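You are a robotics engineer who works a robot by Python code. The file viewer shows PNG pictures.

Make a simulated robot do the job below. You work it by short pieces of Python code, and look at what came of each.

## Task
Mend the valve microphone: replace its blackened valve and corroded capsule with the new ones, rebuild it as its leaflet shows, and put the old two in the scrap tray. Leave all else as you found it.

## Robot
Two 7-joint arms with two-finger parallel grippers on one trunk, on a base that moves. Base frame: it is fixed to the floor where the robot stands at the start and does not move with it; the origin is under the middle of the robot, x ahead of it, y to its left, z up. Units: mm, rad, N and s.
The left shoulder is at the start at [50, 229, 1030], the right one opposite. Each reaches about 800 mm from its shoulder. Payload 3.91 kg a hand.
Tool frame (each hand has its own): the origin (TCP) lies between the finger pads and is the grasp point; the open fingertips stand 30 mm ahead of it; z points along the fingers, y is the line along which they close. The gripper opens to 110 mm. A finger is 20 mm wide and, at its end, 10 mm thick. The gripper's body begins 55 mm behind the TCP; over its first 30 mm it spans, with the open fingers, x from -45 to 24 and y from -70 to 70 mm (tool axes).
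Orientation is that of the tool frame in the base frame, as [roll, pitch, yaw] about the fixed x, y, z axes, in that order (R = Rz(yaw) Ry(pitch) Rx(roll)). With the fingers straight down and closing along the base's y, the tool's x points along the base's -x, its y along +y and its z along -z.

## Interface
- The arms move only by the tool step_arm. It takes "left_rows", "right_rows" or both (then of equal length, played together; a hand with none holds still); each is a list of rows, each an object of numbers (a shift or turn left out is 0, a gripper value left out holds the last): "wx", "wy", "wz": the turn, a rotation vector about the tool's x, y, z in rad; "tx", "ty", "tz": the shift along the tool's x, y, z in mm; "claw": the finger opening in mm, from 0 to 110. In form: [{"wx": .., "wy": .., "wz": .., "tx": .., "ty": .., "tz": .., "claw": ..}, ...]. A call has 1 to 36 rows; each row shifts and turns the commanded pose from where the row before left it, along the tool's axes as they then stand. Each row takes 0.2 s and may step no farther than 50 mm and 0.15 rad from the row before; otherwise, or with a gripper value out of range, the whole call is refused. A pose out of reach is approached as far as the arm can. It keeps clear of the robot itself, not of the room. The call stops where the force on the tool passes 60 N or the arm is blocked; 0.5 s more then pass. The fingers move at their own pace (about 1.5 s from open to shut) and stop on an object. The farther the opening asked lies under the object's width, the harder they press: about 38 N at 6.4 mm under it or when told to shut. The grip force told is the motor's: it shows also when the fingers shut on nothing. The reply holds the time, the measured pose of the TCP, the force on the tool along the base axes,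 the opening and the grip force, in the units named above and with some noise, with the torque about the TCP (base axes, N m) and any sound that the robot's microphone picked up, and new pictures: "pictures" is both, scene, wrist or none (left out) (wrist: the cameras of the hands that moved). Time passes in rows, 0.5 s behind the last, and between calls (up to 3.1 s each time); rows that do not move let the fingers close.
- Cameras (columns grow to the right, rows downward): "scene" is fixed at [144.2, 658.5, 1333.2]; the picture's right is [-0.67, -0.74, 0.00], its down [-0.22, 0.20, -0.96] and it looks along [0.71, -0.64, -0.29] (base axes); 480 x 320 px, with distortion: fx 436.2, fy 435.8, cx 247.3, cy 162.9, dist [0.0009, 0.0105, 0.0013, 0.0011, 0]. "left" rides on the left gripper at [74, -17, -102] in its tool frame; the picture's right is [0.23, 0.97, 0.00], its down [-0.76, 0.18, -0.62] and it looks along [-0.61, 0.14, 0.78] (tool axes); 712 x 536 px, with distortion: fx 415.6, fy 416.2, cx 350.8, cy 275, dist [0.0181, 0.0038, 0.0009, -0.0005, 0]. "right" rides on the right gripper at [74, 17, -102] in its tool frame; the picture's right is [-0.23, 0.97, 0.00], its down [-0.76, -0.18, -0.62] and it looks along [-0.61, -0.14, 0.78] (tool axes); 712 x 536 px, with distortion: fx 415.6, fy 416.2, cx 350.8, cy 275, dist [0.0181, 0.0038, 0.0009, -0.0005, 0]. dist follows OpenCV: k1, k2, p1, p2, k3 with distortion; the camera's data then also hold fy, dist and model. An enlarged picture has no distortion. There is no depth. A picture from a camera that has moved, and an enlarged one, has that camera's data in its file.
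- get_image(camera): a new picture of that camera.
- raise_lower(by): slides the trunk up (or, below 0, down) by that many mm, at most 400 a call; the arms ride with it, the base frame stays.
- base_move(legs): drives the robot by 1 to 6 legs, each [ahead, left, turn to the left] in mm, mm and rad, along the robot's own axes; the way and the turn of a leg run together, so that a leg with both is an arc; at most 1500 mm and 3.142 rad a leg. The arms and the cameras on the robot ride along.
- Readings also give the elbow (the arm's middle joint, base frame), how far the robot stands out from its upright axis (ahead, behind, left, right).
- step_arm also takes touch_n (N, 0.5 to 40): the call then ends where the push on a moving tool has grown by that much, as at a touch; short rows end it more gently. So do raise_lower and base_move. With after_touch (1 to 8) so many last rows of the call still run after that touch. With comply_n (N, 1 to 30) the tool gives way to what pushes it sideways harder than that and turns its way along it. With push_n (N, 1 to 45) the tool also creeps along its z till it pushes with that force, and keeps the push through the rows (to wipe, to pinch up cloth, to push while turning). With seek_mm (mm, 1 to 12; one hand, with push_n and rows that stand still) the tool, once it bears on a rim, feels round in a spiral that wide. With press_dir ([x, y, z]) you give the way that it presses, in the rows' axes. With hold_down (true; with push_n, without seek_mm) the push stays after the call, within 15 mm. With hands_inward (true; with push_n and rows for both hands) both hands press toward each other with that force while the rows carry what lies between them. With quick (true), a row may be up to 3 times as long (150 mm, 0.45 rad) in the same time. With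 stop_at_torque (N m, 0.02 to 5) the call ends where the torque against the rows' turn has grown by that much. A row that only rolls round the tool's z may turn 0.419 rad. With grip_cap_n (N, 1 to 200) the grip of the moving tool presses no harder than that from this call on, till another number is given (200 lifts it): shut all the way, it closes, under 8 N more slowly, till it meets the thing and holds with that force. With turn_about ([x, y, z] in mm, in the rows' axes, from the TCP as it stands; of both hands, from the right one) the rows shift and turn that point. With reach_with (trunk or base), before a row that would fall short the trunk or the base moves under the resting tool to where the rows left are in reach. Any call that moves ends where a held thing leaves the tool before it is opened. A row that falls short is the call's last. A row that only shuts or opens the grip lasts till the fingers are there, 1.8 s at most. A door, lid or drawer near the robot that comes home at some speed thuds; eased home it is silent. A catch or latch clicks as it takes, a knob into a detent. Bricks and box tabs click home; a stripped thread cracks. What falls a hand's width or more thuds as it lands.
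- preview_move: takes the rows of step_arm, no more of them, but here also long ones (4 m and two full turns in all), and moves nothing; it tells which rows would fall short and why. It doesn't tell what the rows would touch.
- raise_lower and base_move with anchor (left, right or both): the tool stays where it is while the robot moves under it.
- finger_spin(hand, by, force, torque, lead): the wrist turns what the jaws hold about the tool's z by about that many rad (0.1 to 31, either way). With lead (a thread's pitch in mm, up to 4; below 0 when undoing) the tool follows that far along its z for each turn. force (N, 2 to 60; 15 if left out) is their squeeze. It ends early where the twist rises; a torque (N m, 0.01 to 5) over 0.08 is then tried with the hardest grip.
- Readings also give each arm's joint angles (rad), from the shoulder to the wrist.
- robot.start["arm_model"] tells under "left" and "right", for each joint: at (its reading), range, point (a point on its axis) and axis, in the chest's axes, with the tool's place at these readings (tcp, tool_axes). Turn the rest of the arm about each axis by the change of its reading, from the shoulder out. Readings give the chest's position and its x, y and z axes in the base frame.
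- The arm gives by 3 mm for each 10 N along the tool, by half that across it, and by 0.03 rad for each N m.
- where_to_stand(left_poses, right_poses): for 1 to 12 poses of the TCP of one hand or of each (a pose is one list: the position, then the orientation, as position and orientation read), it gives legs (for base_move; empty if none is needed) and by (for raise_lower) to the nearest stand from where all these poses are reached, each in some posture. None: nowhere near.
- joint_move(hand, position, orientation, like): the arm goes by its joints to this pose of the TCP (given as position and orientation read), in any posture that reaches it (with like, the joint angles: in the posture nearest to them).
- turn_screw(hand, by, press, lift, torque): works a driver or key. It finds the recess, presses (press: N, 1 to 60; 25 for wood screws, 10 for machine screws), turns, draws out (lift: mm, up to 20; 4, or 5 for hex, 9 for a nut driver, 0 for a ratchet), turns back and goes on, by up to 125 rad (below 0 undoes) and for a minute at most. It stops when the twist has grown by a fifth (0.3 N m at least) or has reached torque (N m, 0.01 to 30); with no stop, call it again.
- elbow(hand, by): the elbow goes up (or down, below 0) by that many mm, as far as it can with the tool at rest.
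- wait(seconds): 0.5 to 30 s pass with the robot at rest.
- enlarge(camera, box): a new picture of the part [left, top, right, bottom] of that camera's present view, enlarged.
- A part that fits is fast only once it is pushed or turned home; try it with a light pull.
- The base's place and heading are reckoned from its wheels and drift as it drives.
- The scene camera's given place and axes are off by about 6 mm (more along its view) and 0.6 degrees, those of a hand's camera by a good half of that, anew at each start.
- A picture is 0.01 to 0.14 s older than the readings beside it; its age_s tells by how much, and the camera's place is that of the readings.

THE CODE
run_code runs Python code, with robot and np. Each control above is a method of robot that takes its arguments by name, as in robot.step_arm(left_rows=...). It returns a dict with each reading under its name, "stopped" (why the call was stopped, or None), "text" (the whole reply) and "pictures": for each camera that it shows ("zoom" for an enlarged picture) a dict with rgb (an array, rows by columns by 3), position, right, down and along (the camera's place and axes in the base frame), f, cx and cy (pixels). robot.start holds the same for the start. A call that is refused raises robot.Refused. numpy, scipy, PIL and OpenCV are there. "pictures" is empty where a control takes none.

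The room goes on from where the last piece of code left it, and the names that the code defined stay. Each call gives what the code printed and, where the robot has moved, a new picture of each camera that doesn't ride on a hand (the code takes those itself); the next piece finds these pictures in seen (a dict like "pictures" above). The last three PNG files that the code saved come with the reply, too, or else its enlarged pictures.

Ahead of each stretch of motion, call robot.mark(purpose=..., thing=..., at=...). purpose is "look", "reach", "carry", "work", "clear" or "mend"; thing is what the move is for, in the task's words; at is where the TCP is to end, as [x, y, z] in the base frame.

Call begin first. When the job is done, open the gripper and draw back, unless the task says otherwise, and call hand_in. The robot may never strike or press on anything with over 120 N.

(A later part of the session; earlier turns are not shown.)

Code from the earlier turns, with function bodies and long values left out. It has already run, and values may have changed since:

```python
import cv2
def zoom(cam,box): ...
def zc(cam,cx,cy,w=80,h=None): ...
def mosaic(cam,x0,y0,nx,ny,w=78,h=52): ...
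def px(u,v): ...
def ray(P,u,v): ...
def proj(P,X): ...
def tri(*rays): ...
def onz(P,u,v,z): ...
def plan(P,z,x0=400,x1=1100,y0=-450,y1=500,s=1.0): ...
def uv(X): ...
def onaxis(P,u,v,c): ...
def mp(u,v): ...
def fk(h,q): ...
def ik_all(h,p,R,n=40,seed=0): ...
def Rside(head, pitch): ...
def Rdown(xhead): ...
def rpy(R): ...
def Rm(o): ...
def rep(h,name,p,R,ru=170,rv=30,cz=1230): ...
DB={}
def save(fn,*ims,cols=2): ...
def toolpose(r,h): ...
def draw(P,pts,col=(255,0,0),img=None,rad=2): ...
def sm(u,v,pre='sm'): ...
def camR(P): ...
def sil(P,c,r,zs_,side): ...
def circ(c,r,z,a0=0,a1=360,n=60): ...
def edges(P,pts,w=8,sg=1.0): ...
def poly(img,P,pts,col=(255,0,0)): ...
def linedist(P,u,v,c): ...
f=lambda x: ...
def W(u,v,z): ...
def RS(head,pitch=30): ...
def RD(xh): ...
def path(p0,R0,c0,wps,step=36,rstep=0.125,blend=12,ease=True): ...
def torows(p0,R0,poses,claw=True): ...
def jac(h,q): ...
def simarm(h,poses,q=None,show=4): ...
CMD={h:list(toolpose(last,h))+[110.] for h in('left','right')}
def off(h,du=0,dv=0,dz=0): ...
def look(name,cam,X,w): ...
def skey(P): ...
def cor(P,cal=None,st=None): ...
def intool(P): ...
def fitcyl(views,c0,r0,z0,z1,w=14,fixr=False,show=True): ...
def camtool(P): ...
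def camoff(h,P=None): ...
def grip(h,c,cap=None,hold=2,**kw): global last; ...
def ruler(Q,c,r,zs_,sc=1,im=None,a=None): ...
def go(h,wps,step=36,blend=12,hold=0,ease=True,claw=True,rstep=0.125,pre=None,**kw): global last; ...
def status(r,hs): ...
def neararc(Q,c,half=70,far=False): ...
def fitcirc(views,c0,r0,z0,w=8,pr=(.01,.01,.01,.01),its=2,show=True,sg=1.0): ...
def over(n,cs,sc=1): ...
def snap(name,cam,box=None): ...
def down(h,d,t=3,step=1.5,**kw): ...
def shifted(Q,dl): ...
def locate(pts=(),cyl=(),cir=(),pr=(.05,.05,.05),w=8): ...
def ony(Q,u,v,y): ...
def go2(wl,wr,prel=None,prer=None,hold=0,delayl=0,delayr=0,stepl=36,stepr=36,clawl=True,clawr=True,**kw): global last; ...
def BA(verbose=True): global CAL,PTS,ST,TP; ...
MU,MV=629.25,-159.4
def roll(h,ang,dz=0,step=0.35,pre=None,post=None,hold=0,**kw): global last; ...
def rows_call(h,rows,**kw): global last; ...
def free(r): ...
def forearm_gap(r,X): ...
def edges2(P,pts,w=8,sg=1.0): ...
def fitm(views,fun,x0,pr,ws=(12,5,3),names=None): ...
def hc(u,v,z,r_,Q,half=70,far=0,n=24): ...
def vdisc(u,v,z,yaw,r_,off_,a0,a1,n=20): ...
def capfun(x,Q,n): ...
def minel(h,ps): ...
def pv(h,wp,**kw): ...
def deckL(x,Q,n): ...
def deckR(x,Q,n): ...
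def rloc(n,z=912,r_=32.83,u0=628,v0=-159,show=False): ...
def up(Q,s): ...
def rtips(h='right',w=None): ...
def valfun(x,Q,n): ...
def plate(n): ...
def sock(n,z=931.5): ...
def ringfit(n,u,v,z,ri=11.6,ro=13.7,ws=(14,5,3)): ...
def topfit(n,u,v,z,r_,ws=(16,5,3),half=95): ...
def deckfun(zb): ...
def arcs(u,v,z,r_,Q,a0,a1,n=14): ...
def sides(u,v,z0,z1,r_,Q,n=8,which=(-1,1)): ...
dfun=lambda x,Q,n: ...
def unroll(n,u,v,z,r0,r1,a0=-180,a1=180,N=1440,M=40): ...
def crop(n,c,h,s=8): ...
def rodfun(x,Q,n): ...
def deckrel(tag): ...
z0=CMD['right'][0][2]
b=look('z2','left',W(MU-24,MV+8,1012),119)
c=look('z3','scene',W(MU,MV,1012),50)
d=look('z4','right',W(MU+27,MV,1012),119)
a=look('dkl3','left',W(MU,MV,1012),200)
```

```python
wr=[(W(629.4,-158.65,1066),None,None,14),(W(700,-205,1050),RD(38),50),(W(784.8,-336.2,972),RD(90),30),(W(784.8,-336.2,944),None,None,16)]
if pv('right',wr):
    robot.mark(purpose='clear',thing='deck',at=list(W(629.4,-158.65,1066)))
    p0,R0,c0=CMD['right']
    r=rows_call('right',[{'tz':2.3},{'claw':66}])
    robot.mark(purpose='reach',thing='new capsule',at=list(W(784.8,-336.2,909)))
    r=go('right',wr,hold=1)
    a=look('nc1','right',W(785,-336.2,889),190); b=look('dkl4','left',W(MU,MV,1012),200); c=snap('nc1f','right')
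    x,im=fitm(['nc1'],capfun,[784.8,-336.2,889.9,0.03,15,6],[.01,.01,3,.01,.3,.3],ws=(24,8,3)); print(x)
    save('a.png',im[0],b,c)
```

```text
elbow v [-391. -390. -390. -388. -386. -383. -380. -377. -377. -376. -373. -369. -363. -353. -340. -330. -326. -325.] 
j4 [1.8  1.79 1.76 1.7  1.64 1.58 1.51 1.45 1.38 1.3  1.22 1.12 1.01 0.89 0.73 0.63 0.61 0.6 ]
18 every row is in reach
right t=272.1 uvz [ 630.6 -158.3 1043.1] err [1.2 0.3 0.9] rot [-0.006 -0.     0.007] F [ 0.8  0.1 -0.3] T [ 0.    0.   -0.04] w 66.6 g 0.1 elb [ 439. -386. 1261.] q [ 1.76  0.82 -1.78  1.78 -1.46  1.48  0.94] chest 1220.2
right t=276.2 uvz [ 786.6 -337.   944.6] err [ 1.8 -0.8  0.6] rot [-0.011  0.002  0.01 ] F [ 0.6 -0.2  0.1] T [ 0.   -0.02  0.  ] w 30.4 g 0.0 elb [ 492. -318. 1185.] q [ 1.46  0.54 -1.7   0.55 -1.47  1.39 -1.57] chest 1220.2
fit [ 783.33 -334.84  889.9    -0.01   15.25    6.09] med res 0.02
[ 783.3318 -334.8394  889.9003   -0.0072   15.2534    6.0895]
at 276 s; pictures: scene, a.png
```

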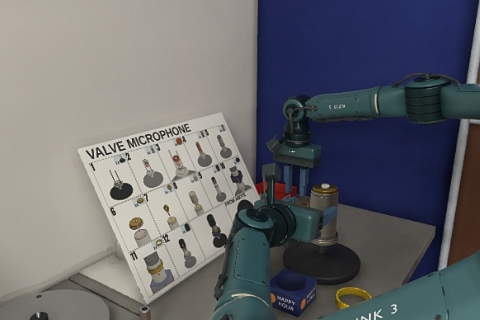

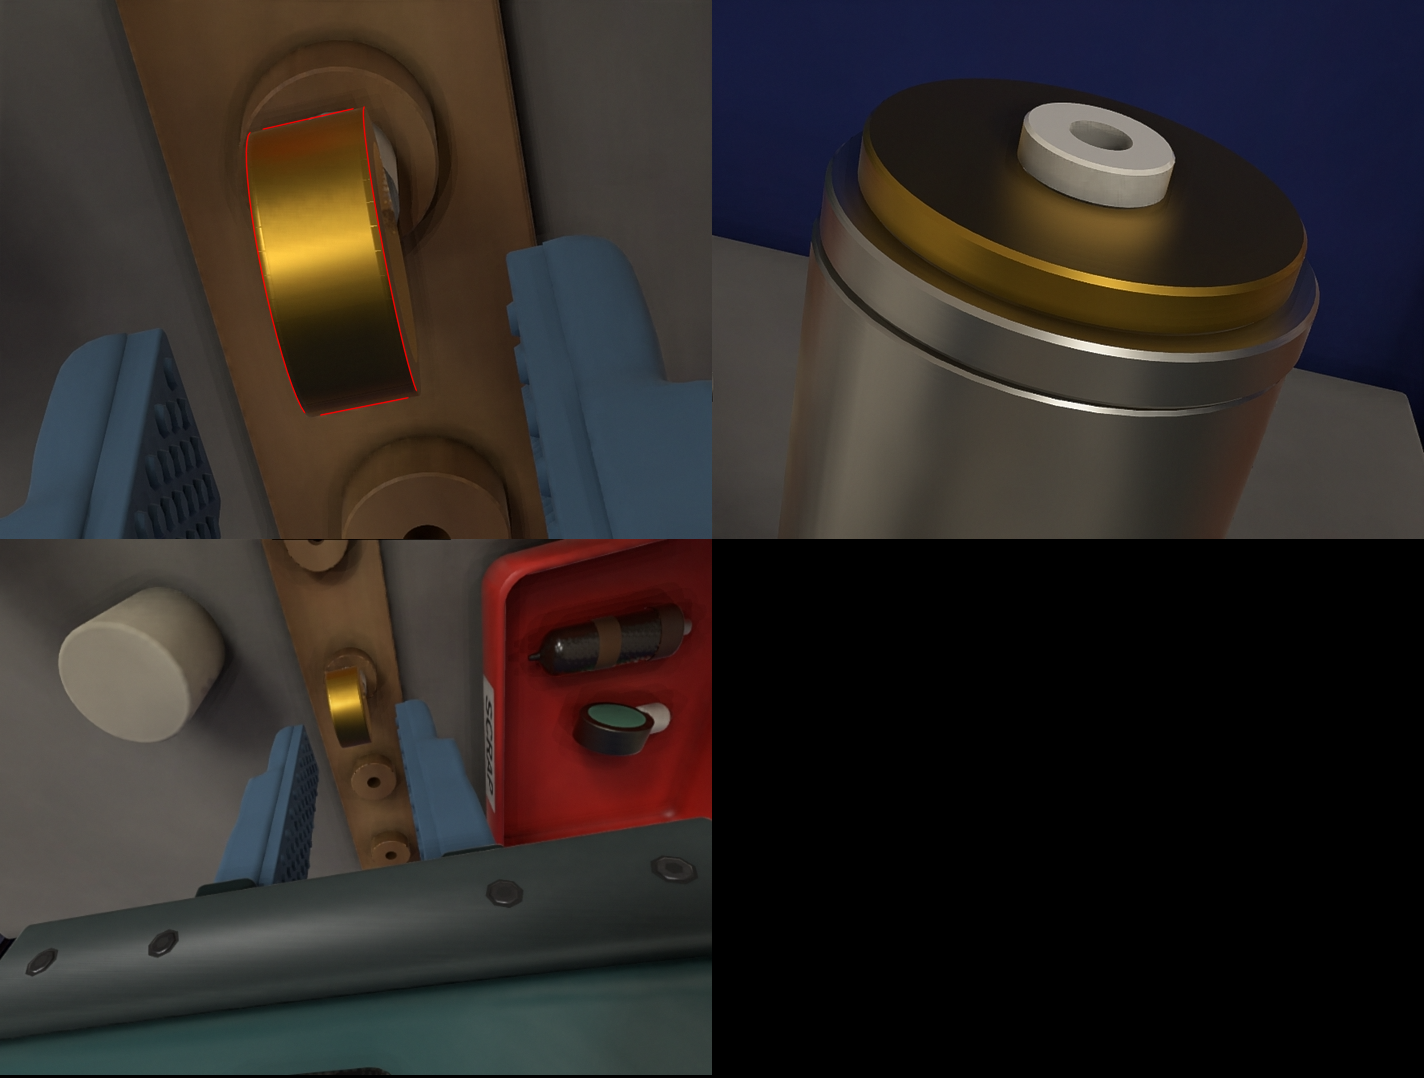

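```python
r=go('right',[(W(783.4,-334.8,932),None,28,12),(W(783.4,-334.8,909),None,24,12)],hold=0)
r=grip('right',2,cap=25,hold=1)
a=look('nc2','right',W(783.4,-334.8,890),190)
x,im=fitm(['nc2'],lambda x,Q,n:[vdisc(*x[:5],x[5],-10,100),vdisc(*x[:5],-x[5],10,100)]+capfun(x,Q,n)[2:],[783.4,-334.8,890,0,15,6],[.01,.01,3,.01,.3,.3],ws=(14,6,3)); print(x)
robot.mark(purpose='carry',thing='new capsule',at=list(W(783.4,-334.8,925)))
r=go('right',[(off('right',dz=14),None,None,3)],ease=False,claw=False,touch_n=12)
b=look('nc3','right',W(783.4,-334.8,904),190); c=look('nc3s','scene',W(785,-336,890),50)
save('a.png',im[0],b,DB['hold_ocaps0z'],c)
```

```text
right t=277.5 uvz [ 784.7 -334.2  908.5] err [ 1.3  0.6 -0.5] rot [-0.009  0.002  0.01 ] F [-0.5 -1.   0.3] T [-0.   -0.01  0.03] w 25.0 g 0.1 elb [ 492. -308. 1167.] q [ 1.39  0.5  -1.7   0.48 -1.47  1.34 -1.6 ] chest 1220.2
right t=278.4 uvz [ 784.7 -334.   908.4] err [ 1.3  0.8 -0.6] rot [-0.009  0.002  0.01 ] F [-0.4 -0.6 -0.6] T [ 0.01 -0.   -0.02] w 11.3 g 23.0 elb [ 492. -308. 1167.] q [ 1.39  0.5  -1.7   0.48 -1.47  1.34 -1.6 ] chest 1220.2
fit [ 782.73 -335.92  890.     -0.05   15.02    6.05] med res 0.05
[ 782.7334 -335.9158  890.0003   -0.055    15.0244    6.0522]
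right t=279.8 uvz [ 786.6 -335.4  924.4] err [ 3.2 -0.6  1.4] rot [-0.009  0.002  0.01 ] F [-0.   0.2  0.6] T [ 0.01 -0.01  0.01] w 11.3 g 23.0 elb [ 492. -311. 1174.] q [ 1.42  0.52 -1.7   0.52 -1.47  1.36 -1.58] chest 1220.2
at 280 s; pictures: scene, a.png
```

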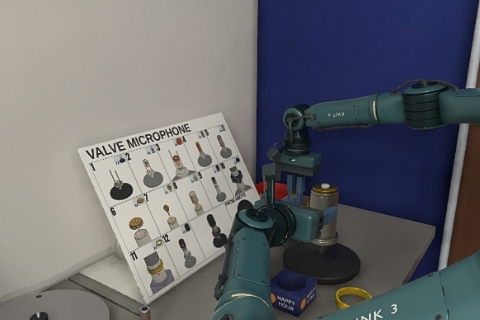

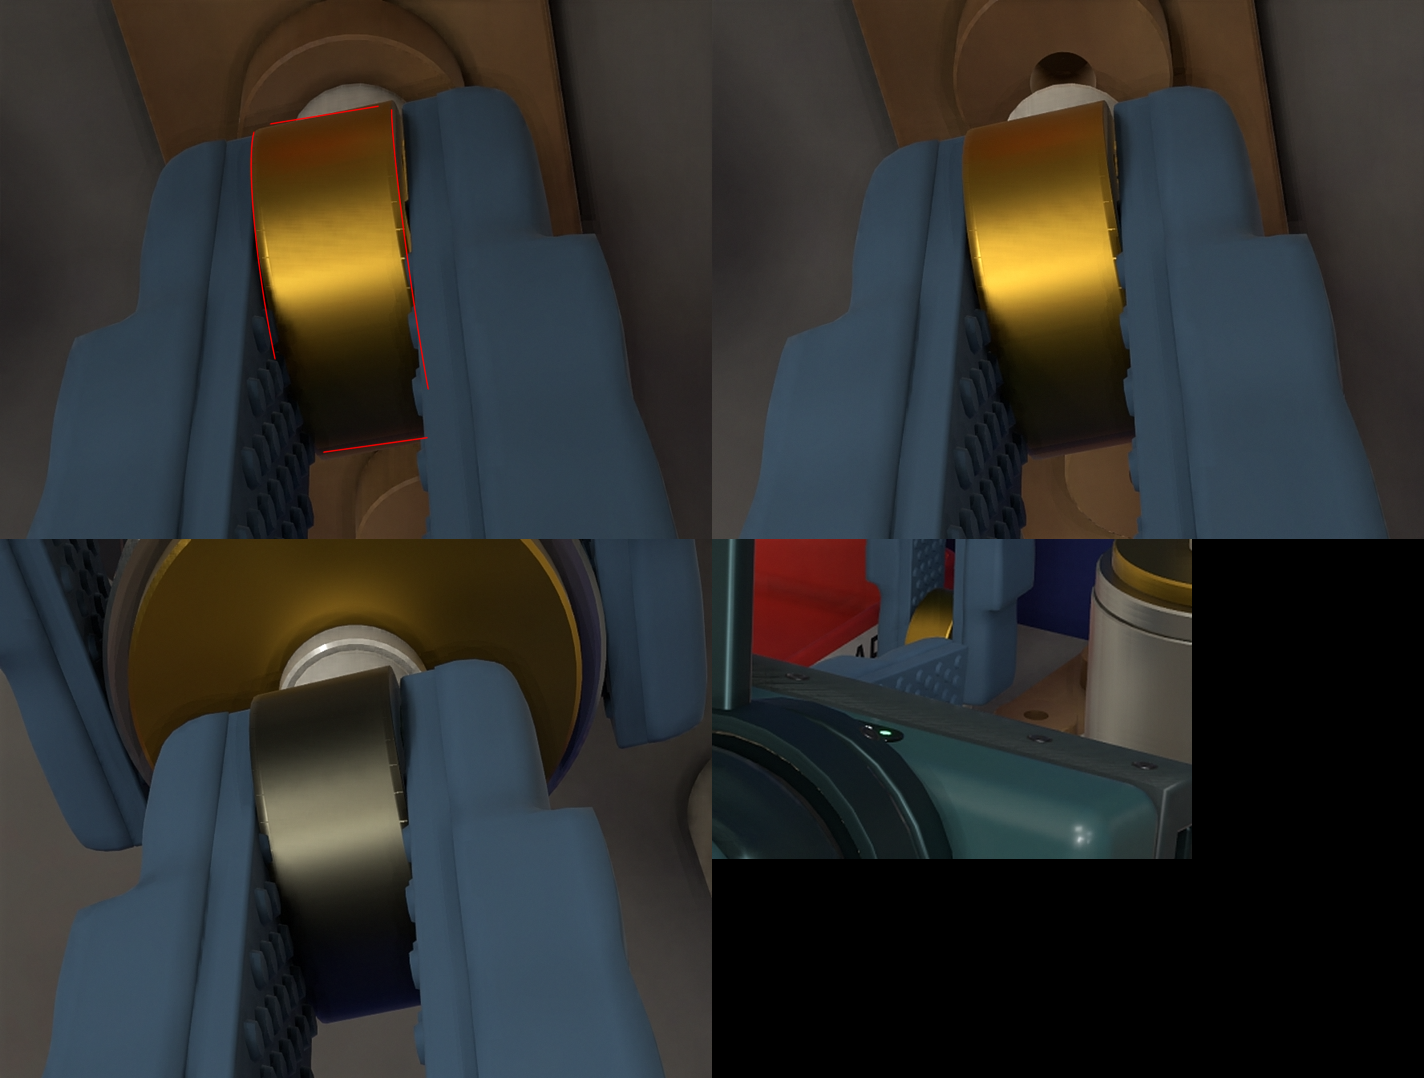

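```python
wr=[(W(783.4,-334.8,965),None,None,24),(W(720,-250,1060),None,None),(W(662,-190,1096),None,None),(W(628.4,-158.4,1096),None,None,24),(W(628.4,-158.4,1081),None,None,10)]
if pv('right',wr):
    robot.mark(purpose='carry',thing='new capsule',at=list(W(628.4,-158.4,1069)))
    r=go('right',wr,claw=False,hold=1)
    a=look('nc4','right',W(MU,MV,1045),190); b=look('nc4l','left',W(MU,MV,1035),150); c=look('nc4s','scene',W(MU,MV,1035),50)
    save('a.png',a,b,cv2.resize(c['rgb'],None,fx=1.48,fy=1.48))
```

```text
elbow v [-322. -329. -342. -360. -371. -378. -382. -387. -390. -390. -390. -390. -390. -391.] 
j4 [0.59 0.63 0.75 0.94 1.1  1.22 1.33 1.46 1.57 1.66 1.73 1.78 1.79 1.79]
14 every row is in reach
right t=282.8 uvz [ 627.3 -157.2 1081.2] err [-1.1  1.2  0.2] rot [-0.006 -0.001  0.01 ] F [ 0.2 -0.5 -0.5] T [0.04 0.01 0.02] w 11.3 g 23.6 elb [ 439. -391. 1266.] q [ 1.78  0.82 -1.7   1.78 -1.42  1.58 -0.63] chest 1221.7
at 283 s; pictures: scene, a.png
```

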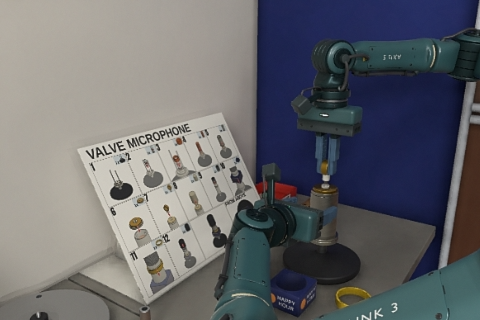

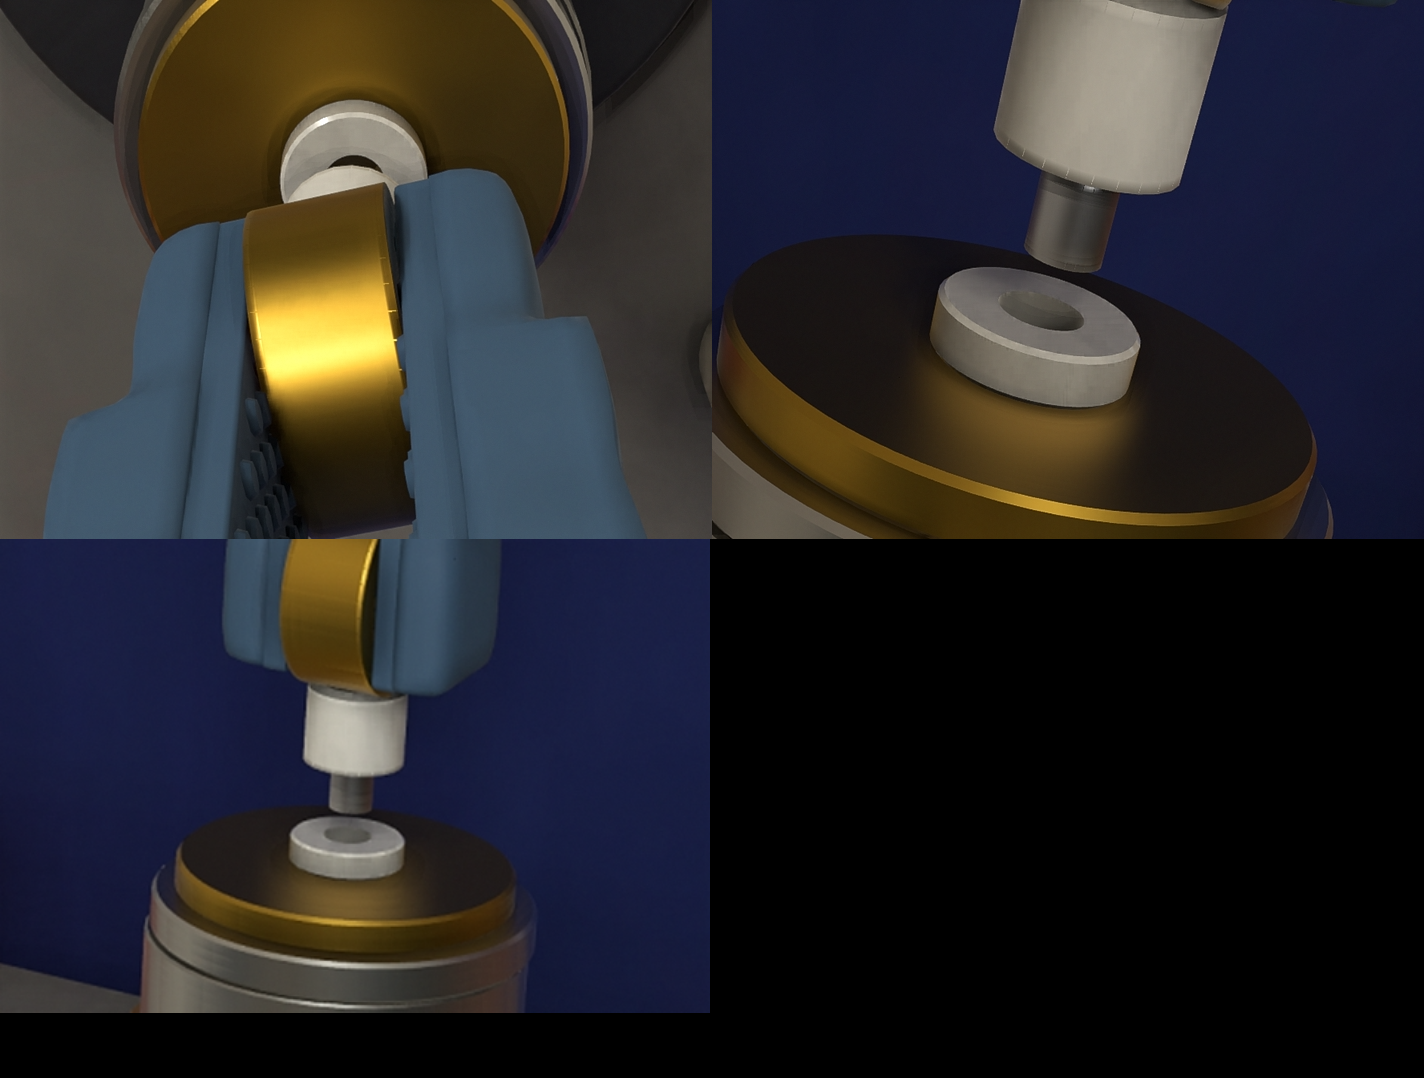

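```python
def pinrel(nr,nl,ns,zp):
    ZC=1025.3
    cr,i1=fitm([nr],lambda x,Q,n:[arcs(x[0],x[1],ZC,7.55,Q,-75,75,20),hc(x[0],x[1],1020.9,23.4,Q,80,0,24)],[628.4,-158.8],[.01,.01],ws=(12,4,2))
    cl,i2=fitm([nl],lambda x,Q,n:[hc(x[0],-159.2,x[1],3.3,Q,180,0,20)]+sides(x[0],-159.2,x[1]-3.6,x[1]-1,8.05,Q,5),[629.2,ZC],[.01,.01],ws=(20,5,2))
    cs,i3=fitm([ns],lambda x,Q,n:[hc(x[0],-159.2,x[1],3.3,Q,180,0,20)]+sides(x[0],-159.2,x[1]-3.6,x[1]-1,8.05,Q,5),[629.2,ZC],[.01,.01],ws=(12,4,2))
    def fun(x,Q,n):
        du,dv,z,rn=x
        if n==nr: return [arcs(cr[0]+du,cr[1]+dv,z+.25,rn,Q,-45,45,16)]
        c=cl if n==nl else cs; u_,v_,z_=c[0]+du,-159.2+dv,z+c[1]-ZC
        return sides(u_,v_,z_+1.5,z_+9,rn,Q,6)+[arcs(u_,v_,z_+.25,rn,Q,-60,60,14)]+sides(u_,v_,z_-7,z_-3.5,3,Q,4)
    x,ims=fitm([nr,nl,ns],fun,[-.6,0,zp,7],[.01,.01,.01,.01],ws=(14,5,2))
    save('a.png',*ims,i1[0]); return x
x=pinrel('nc4','nc4l','nc4s',1037.2)
```

```text
fit [ 628.86 -158.51] med res 0.08
fit [ 629.08 1026.35] med res 0.05
fit [ 628.96 1025.94] med res 0.05
fit [  -0.24   -0.15 1036.36    6.83] med res 0.04
at 283 s; pictures: a.png
```

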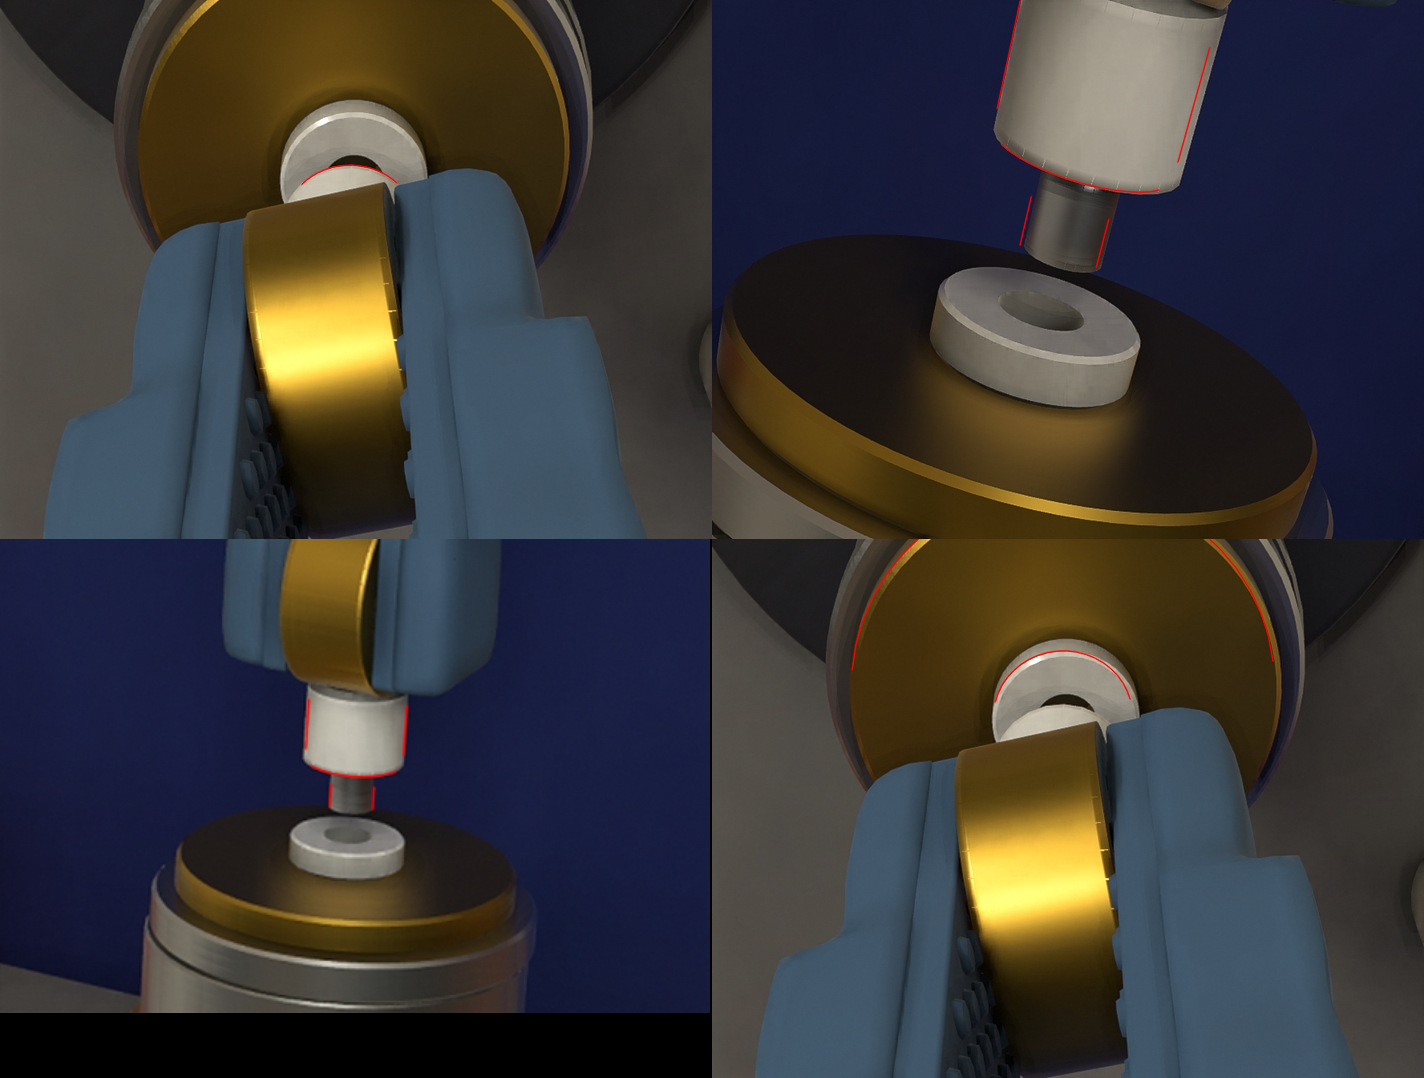

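```python
def pinrel(nr,nl,ns,zp,u0=-.6):
    ZC=1025.3; out=[]; A=[]; b=[]
    for n in (nl,ns):
        c,i2=fitm([n],lambda x,Q,n:[hc(x[0],-159.2,x[1],3.3,Q,180,0,20)]+sides(x[0],-159.2,x[1]-3.6,x[1]-1,x[2],Q,6),[629.1,ZC+.8,8.05],[.01,.01,.1],ws=(14,5,2))
        p,i3=fitm([n],lambda x,Q,n:sides(x[0],-159.2,x[1]+1.5,x[1]+9,x[2],Q,8)+[arcs(x[0],-159.2,x[1]+.25,x[2],Q,-60,60,14)],[c[0]+u0,zp+c[1]-ZC,7.1],[.01,.01,.1],ws=(14,5,2))
        im=i3[0]; out.append(im)
        d=uv(cor(DB[n])['position'])-[629.1,-159.2,zp]; d=d/d[1]   # a shift dv along the ray shows as no change
        A+=[[1,-d[0],0],[0,-d[2],1]]; b+=[p[0]-c[0],p[1]-c[1]]
    c,i1=fitm([nr],lambda x,Q,n:[arcs(x[0],x[1],ZC,3.3,Q,-40,40,10),arcs(x[0],x[1],1020.9,8.05,Q,-50,50,14)]+sides(x[0],x[1],ZC-3,ZC-.6,8.05,Q,4),[628.9,-158.5],[.01,.01],ws=(8,4,2))
    p,i4=fitm([nr],lambda x,Q,n:[arcs(x[0],x[1],zp+.25,7.05,Q,-45,45,16)],[c[0]+u0,c[1]],[.01,.01],ws=(10,4,2))
    d=uv(cor(DB[nr])['position'])-[629.1,-159.2+7,zp]; d=d/d[2]
    A+=[[.3,0,-.3*d[0]],[0,1,-d[1]]]; b+=[.3*(p[0]-c[0]-d[0]*(zp-ZC)),p[1]-c[1]-d[1]*(zp-ZC)]
    A=np.array(A); b=np.array(b); s=np.linalg.lstsq(A,b,rcond=None)[0]; print('du,dv,dz',s.round(2),'res',(A@s-b).round(2))
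    save('a.png',*out,i1[0],i4[0]); return s
s=pinrel('nc4','nc4l','nc4s',1036.4)
```

```text
fit [ 629.08 1026.35    8.06] med res 0.05
fit [ 628.55 1037.47    7.08] med res 0.00
fit [ 628.96 1027.66    7.96] med res 0.10
fit [ 628.78 1037.14    7.02] med res 0.01
fit [ 628.96 -159.5 ] med res 0.02
fit [ 628.52 -158.9 ] med res 0.03
du,dv,dz [-0.43  0.46 10.48] res [ 0.05 -0.77 -0.06  0.82  0.02  0.13]
at 283 s; pictures: a.png
```

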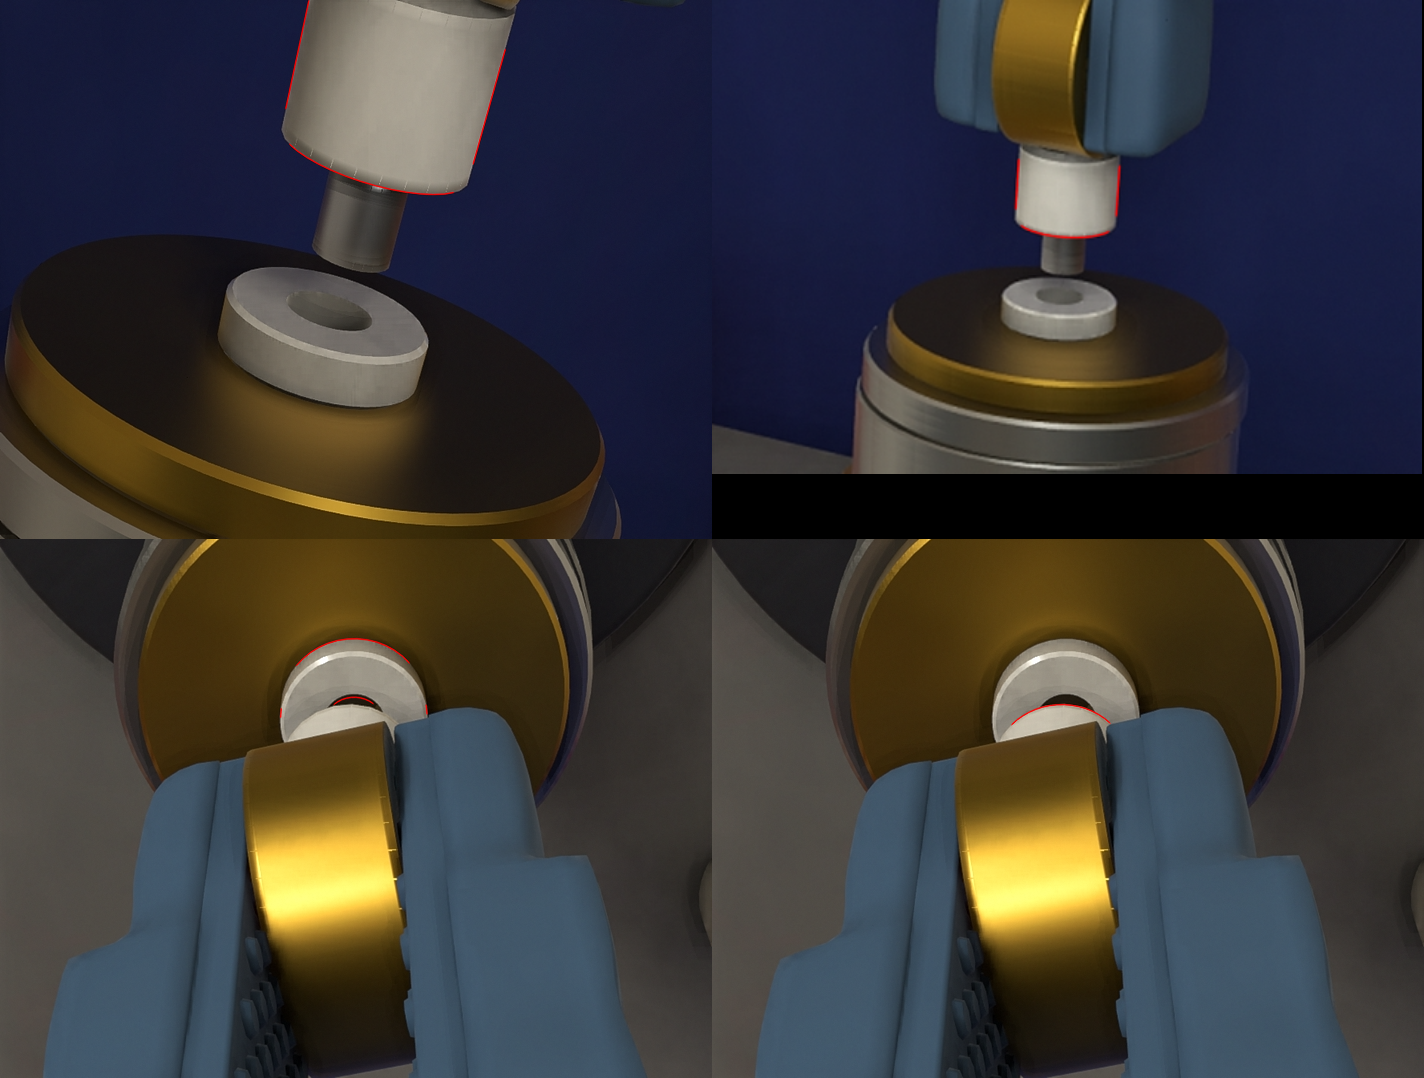

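```python
robot.mark(purpose='work',thing='new capsule',at=list(W(628.9,-158.85,1069.5)))
r=go('right',[(W(628.9,-158.85,1079.5),None,None,1.0),(W(628.9,-158.85,1065),None,None,1.0)],ease=False,claw=False,touch_n=6)
a=look('nc5','right',W(MU,MV,1040),190); b=look('nc5l','left',W(MU,MV,1035),150)
save('a.png',a,b)
```

```text
right t=285.2 uvz [ 628.6 -159.6 1075.6] err [-0.3 -0.7  0. ] rot [-0.006 -0.001  0.01 ] F [-0.3 -0.   0.8] T [ 0.05 -0.    0.02] w 11.3 g 23.1 elb [ 436. -389. 1265.] q [ 1.78  0.82 -1.7   1.78 -1.43  1.57 -0.63] chest 1221.6
  >> ["stopped in row 9 (right hand): the force on the tool changed by as much as was asked; the commanded pose now lies on the row's line, as far along as the tool got"]
at 285 s; pictures: scene, a.png
```

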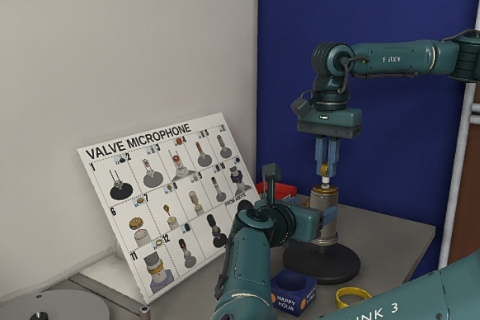

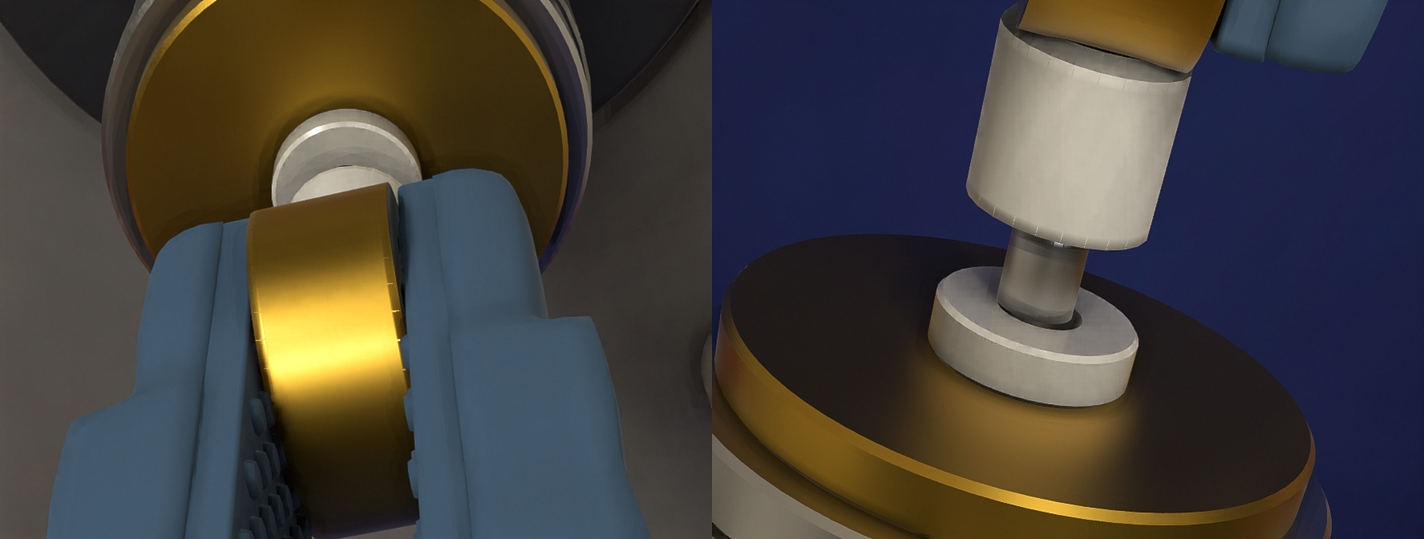

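```python
b=look('nc5l','left',W(MU,MV,1029),119); c=look('nc5s','scene',W(MU,MV,1030),40)
CMD['right'][0]=W(628.9,-158.85,1077.3); a=look('nc5','right',W(MU,MV,1035),119)
def lp(n,zp,u0=0,ZC=1026.3):
    c,i2=fitm([n],lambda x,Q,n:[arcs(x[0],-159.2,x[1]-4.4,x[2],Q,-60,60,16)]+sides(x[0],-159.2,x[1]-3.6,x[1]-1,x[2],Q,6),[629.1,ZC,8.05],[.01,.01,.1],ws=(14,5,2))
    p,i3=fitm([n],lambda x,Q,n:sides(x[0],-159.2,x[1]+1.5,x[1]+9,x[2],Q,8)+[arcs(x[0],-159.2,x[1]+.25,x[2],Q,-60,60,14)],[c[0]+u0,zp,7.1],[.01,.01,.1],ws=(14,5,2))
    print(n,'du',(p[0]-c[0]).round(2),'dz',(p[1]-c[1]).round(2)); return i3[0]
i1=lp('nc5l',1034); i2=lp('nc5s',1033.8,ZC=1026); lp('nc4l',1037.4,-.5); lp('nc4s',1037.1,-.2,ZC=1026)
save('a.png',i1,i2,a)
```

```text
fit [ 629.23 1027.13    8.07] med res 0.01
fit [ 629.72 1033.35    7.02] med res 0.00
nc5l du 0.49 dz 6.23
fit [ 628.88 1026.71    8.  ] med res 0.00
fit [ 629.08 1033.02    7.02] med res 0.02
nc5s du 0.2 dz 6.31
fit [ 629.1  1027.1     8.06] med res 0.01
fit [ 628.55 1037.47    7.08] med res 0.00
nc4l du -0.54 dz 10.37
fit [ 628.97 1026.73    7.99] med res 0.00
fit [ 628.79 1037.15    7.02] med res 0.00
nc4s du -0.18 dz 10.42
at 285 s; pictures: a.png
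```

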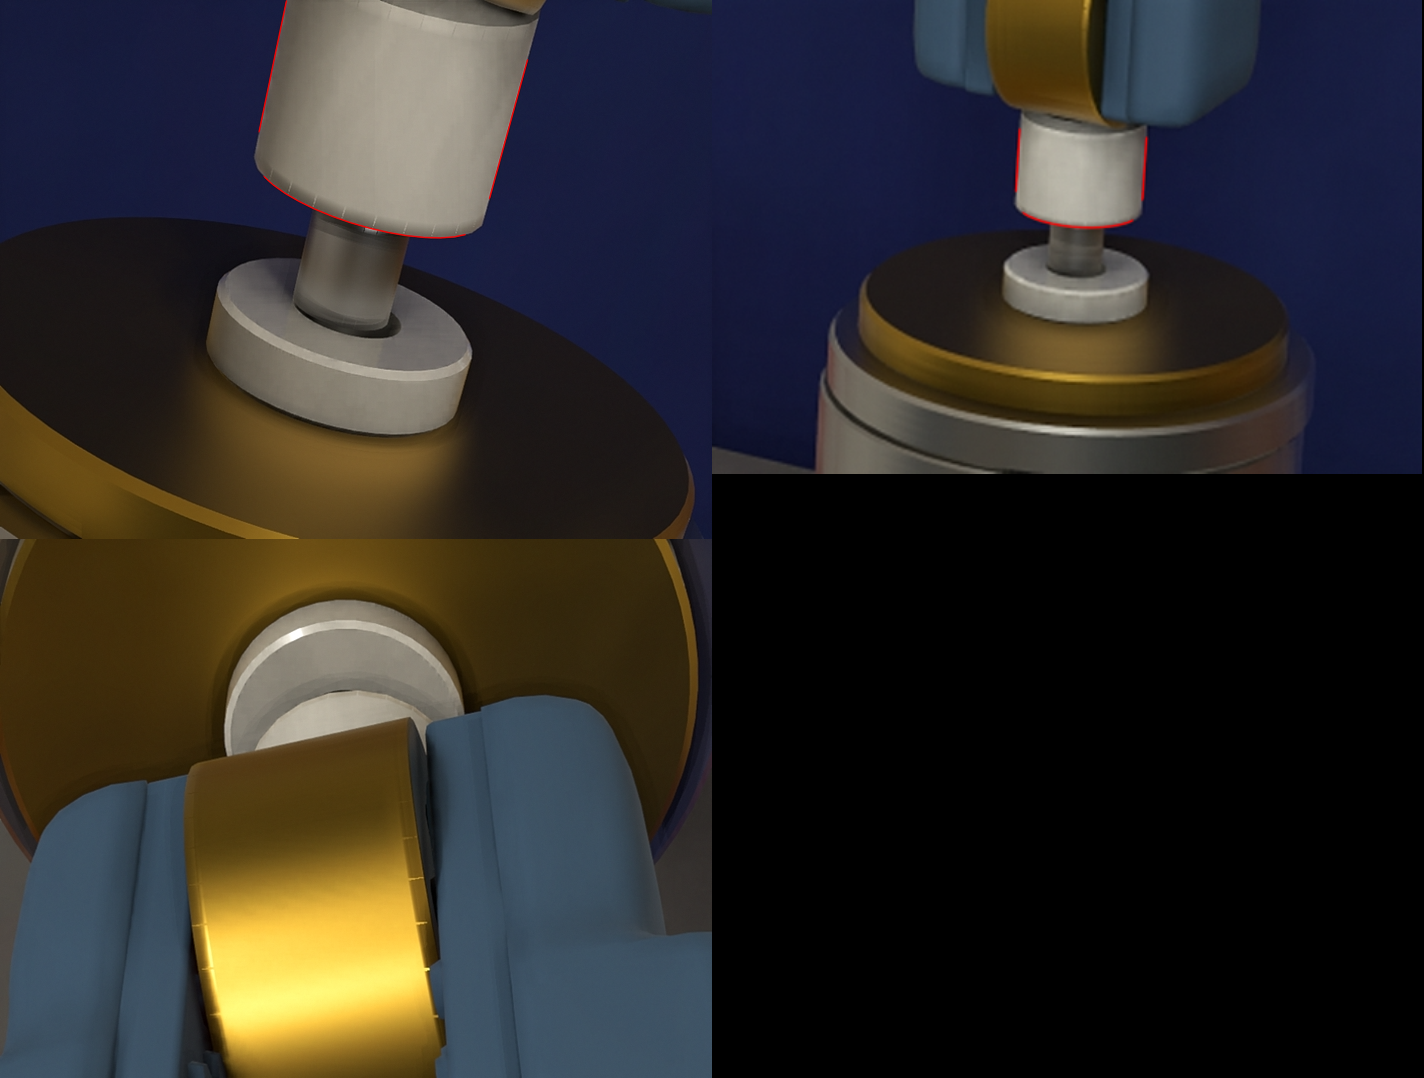

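```python
r=go('right',[(W(628.55,-158.4,1077.3),None,None,0.3),(W(628.55,-158.4,1075.3),None,None,.7),(W(628.55,-158.4,1065),None,None,1.2)],ease=False,claw=False,touch_n=6)
b=look('nc6l','left',W(MU,MV,1029),119); c=look('nc6s','scene',W(MU,MV,1030),40)
save('a.png',b,c)
```

```text
right t=288.3 uvz [ 628.8 -158.7 1070.5] err [ 0.2 -0.3  0. ] rot [-0.009  0.002  0.01 ] F [-0.   0.6 -0.3] T [-0.1  -0.04  0.04] w 11.3 g 22.8 elb [ 439. -393. 1260.] q [ 1.76  0.82 -1.7   1.78 -1.45  1.56 -0.63] chest 1221.6
  >> ['heard: snap', "stopped in row 13 (right hand): the force on the tool changed by as much as was asked; the commanded pose now lies on the row's line, as far along as the tool got"]
at 288 s; pictures: scene, a.png
```

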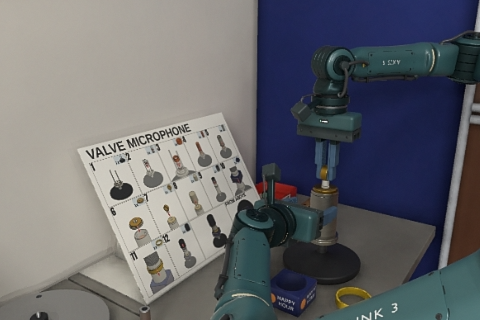

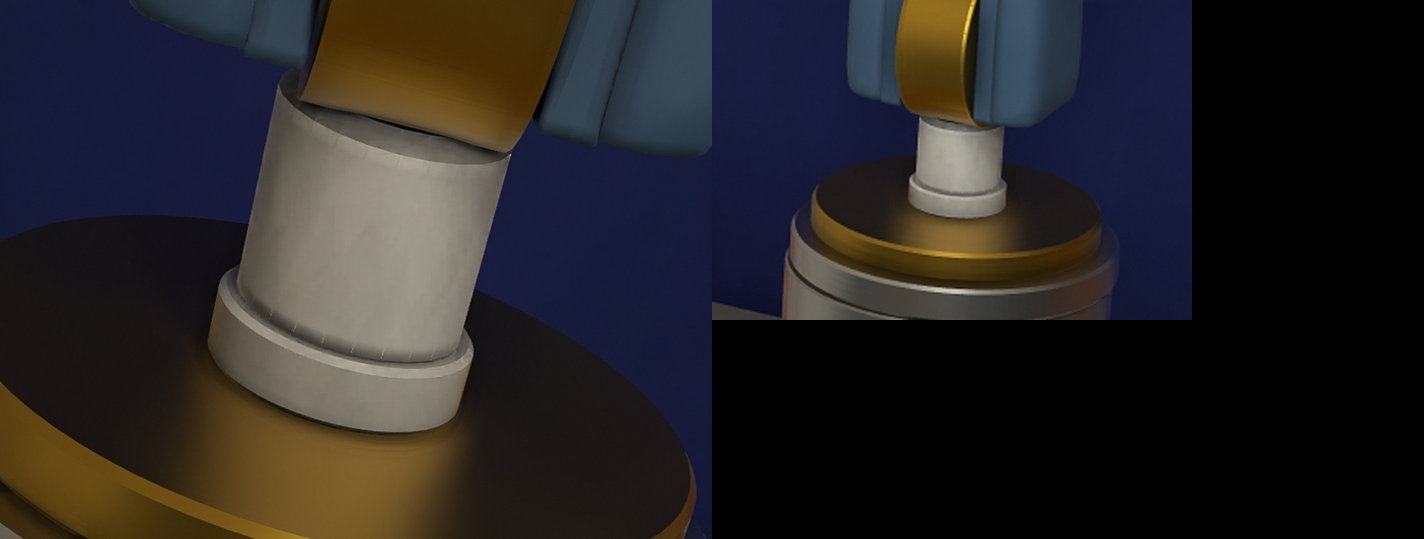

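```python
z0=CMD['right'][0][2]
r=go('right',[(W(628.55,-158.4,z0-3.5),None,None,1.8),(W(628.55,-158.4,z0+1.6),None,None,1.8)],ease=False,claw=False,hold=3)
b=look('nc7l','left',W(MU,MV,1029),119)
save('a.png',b,DB['nc6l'])
save('b.png',DB['put_cap'],DB['hold_cap0'],DB['R7z'],DB['L22'])
```

```text
right t=290.1 uvz [ 628.9 -158.9 1071.2] err [ 0.4 -0.5 -0.9] rot [-0.008  0.001  0.009] F [-0.9 -0.6 -0.3] T [ 0.01 -0.01  0.02] w 11.3 g 23.0 elb [ 439. -389. 1263.] q [ 1.77  0.82 -1.7   1.78 -1.44  1.57 -0.63] chest 1221.8
  >> ['heard: pop']
at 290 s; pictures: scene, a.png, b.png
```

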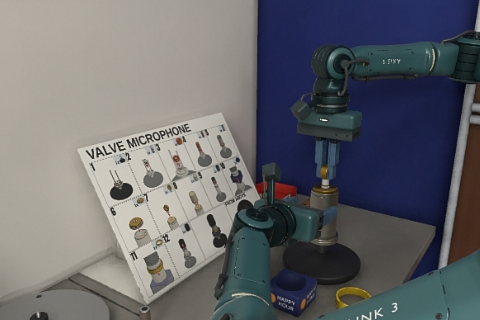

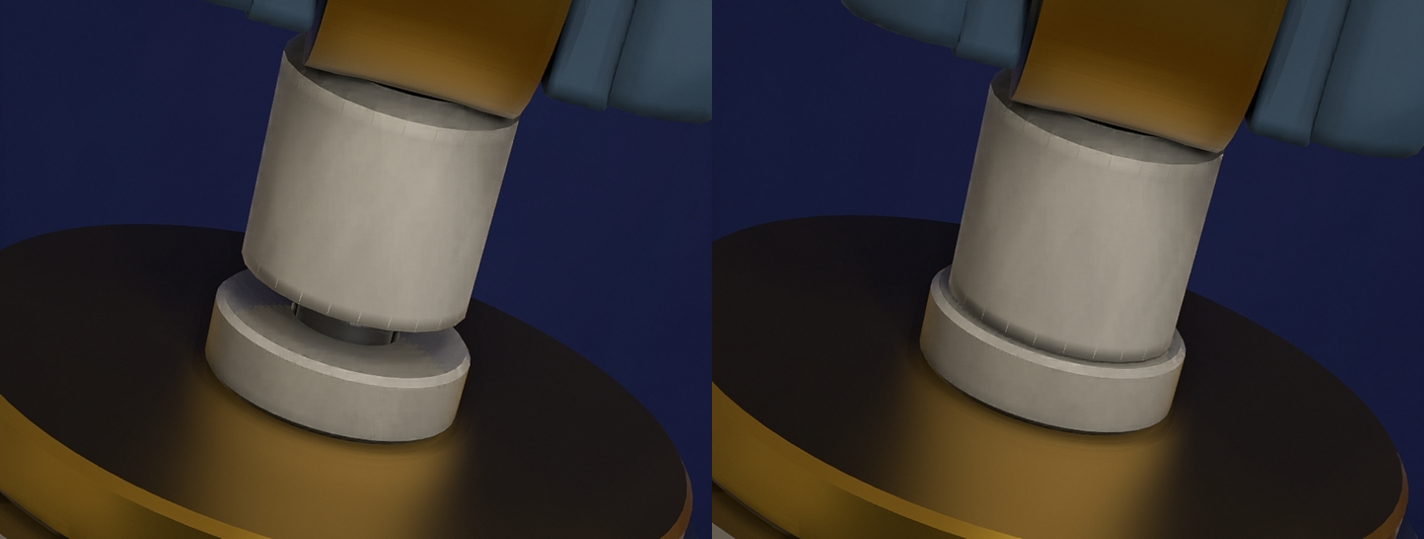

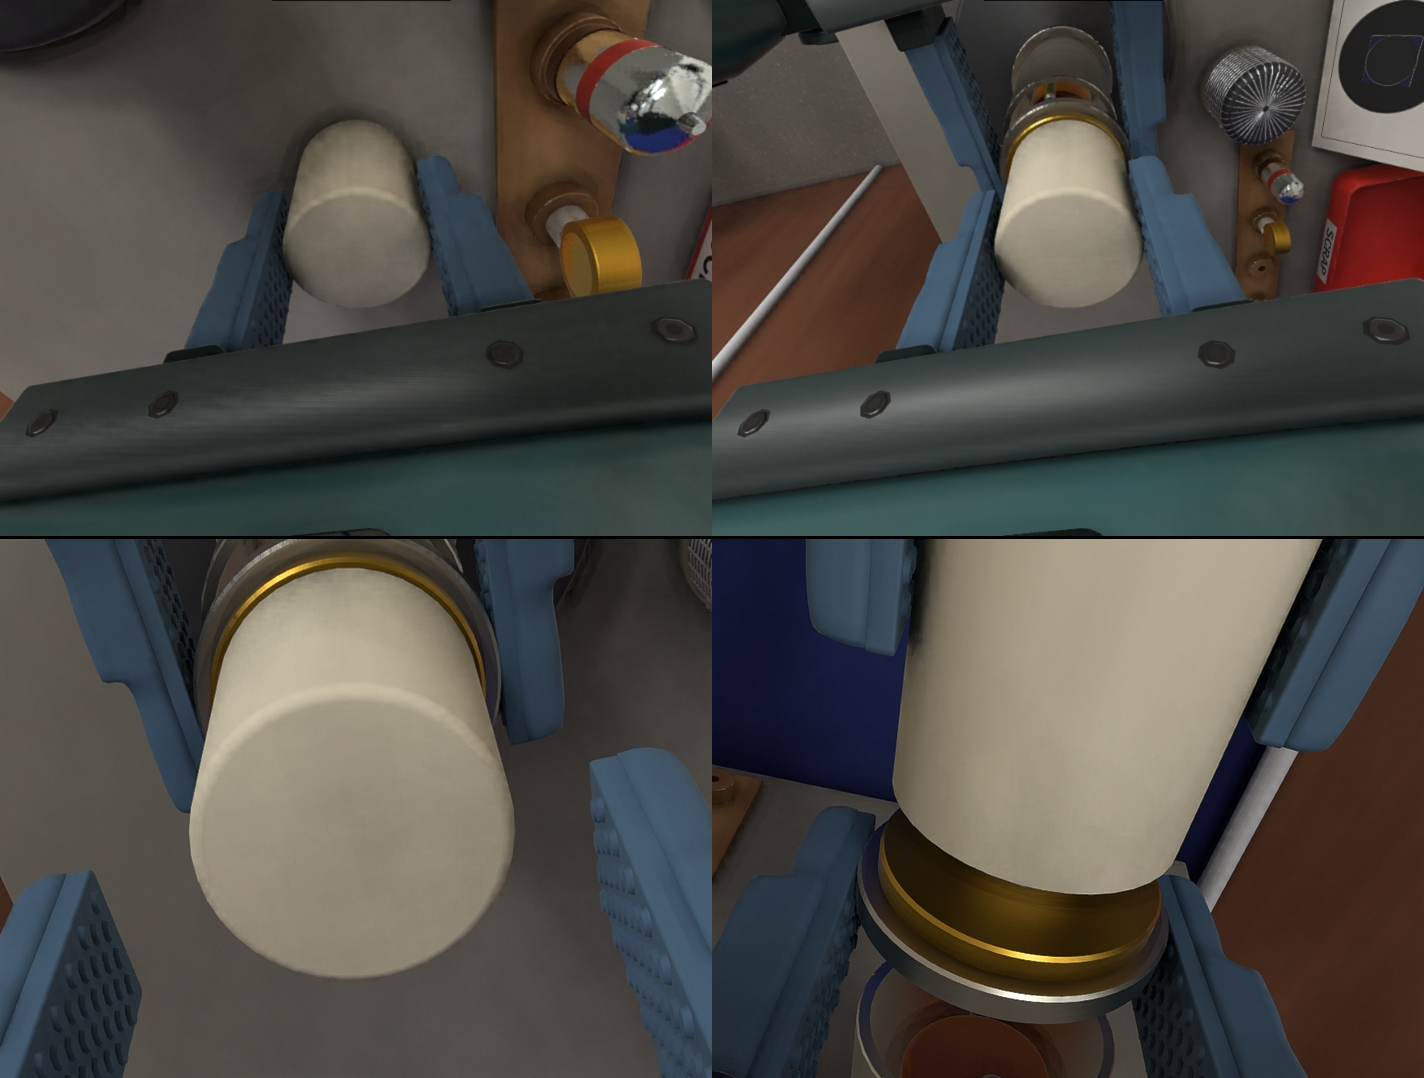

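```python
robot.mark(purpose='mend',thing='new capsule',at=list(W(628.55,-158.4,1069.2)))
r=go('right',[(W(628.55,-158.4,1065.2),None,None,1.2)],ease=False,claw=False,hold=1)
r=go('right',[(W(628.55,-158.4,1068.8),None,None,1.8)],ease=False,claw=False,hold=0)
b=look('nc8l','left',W(MU,MV,1029),119)
save('a.png',b,DB['nc6l'])
```

```text
right t=291.5 uvz [ 627.9 -158.2 1070.3] err [-0.7  0.2  5.1] rot [-0.009 -0.002  0.009] F [-1.5 -1.1 10.2] T [-0.11  0.05 -0.02] w 11.3 g 23.1 elb [ 439. -389. 1260.] q [ 1.76  0.82 -1.7   1.78 -1.45  1.56 -0.63] chest 1222.2
  >> ['heard: snap']
right t=292.1 uvz [ 627.9 -158.2 1070.3] err [-0.7  0.2  1.5] rot [-0.011 -0.003  0.011] F [-0.3 -0.3  4.4] T [-0.09 -0.02  0.  ] w 11.3 g 23.2 elb [ 439. -389. 1260.] q [ 1.76  0.82 -1.7   1.78 -1.45  1.56 -0.63] chest 1221.0
at 292 s; pictures: scene, a.png
```

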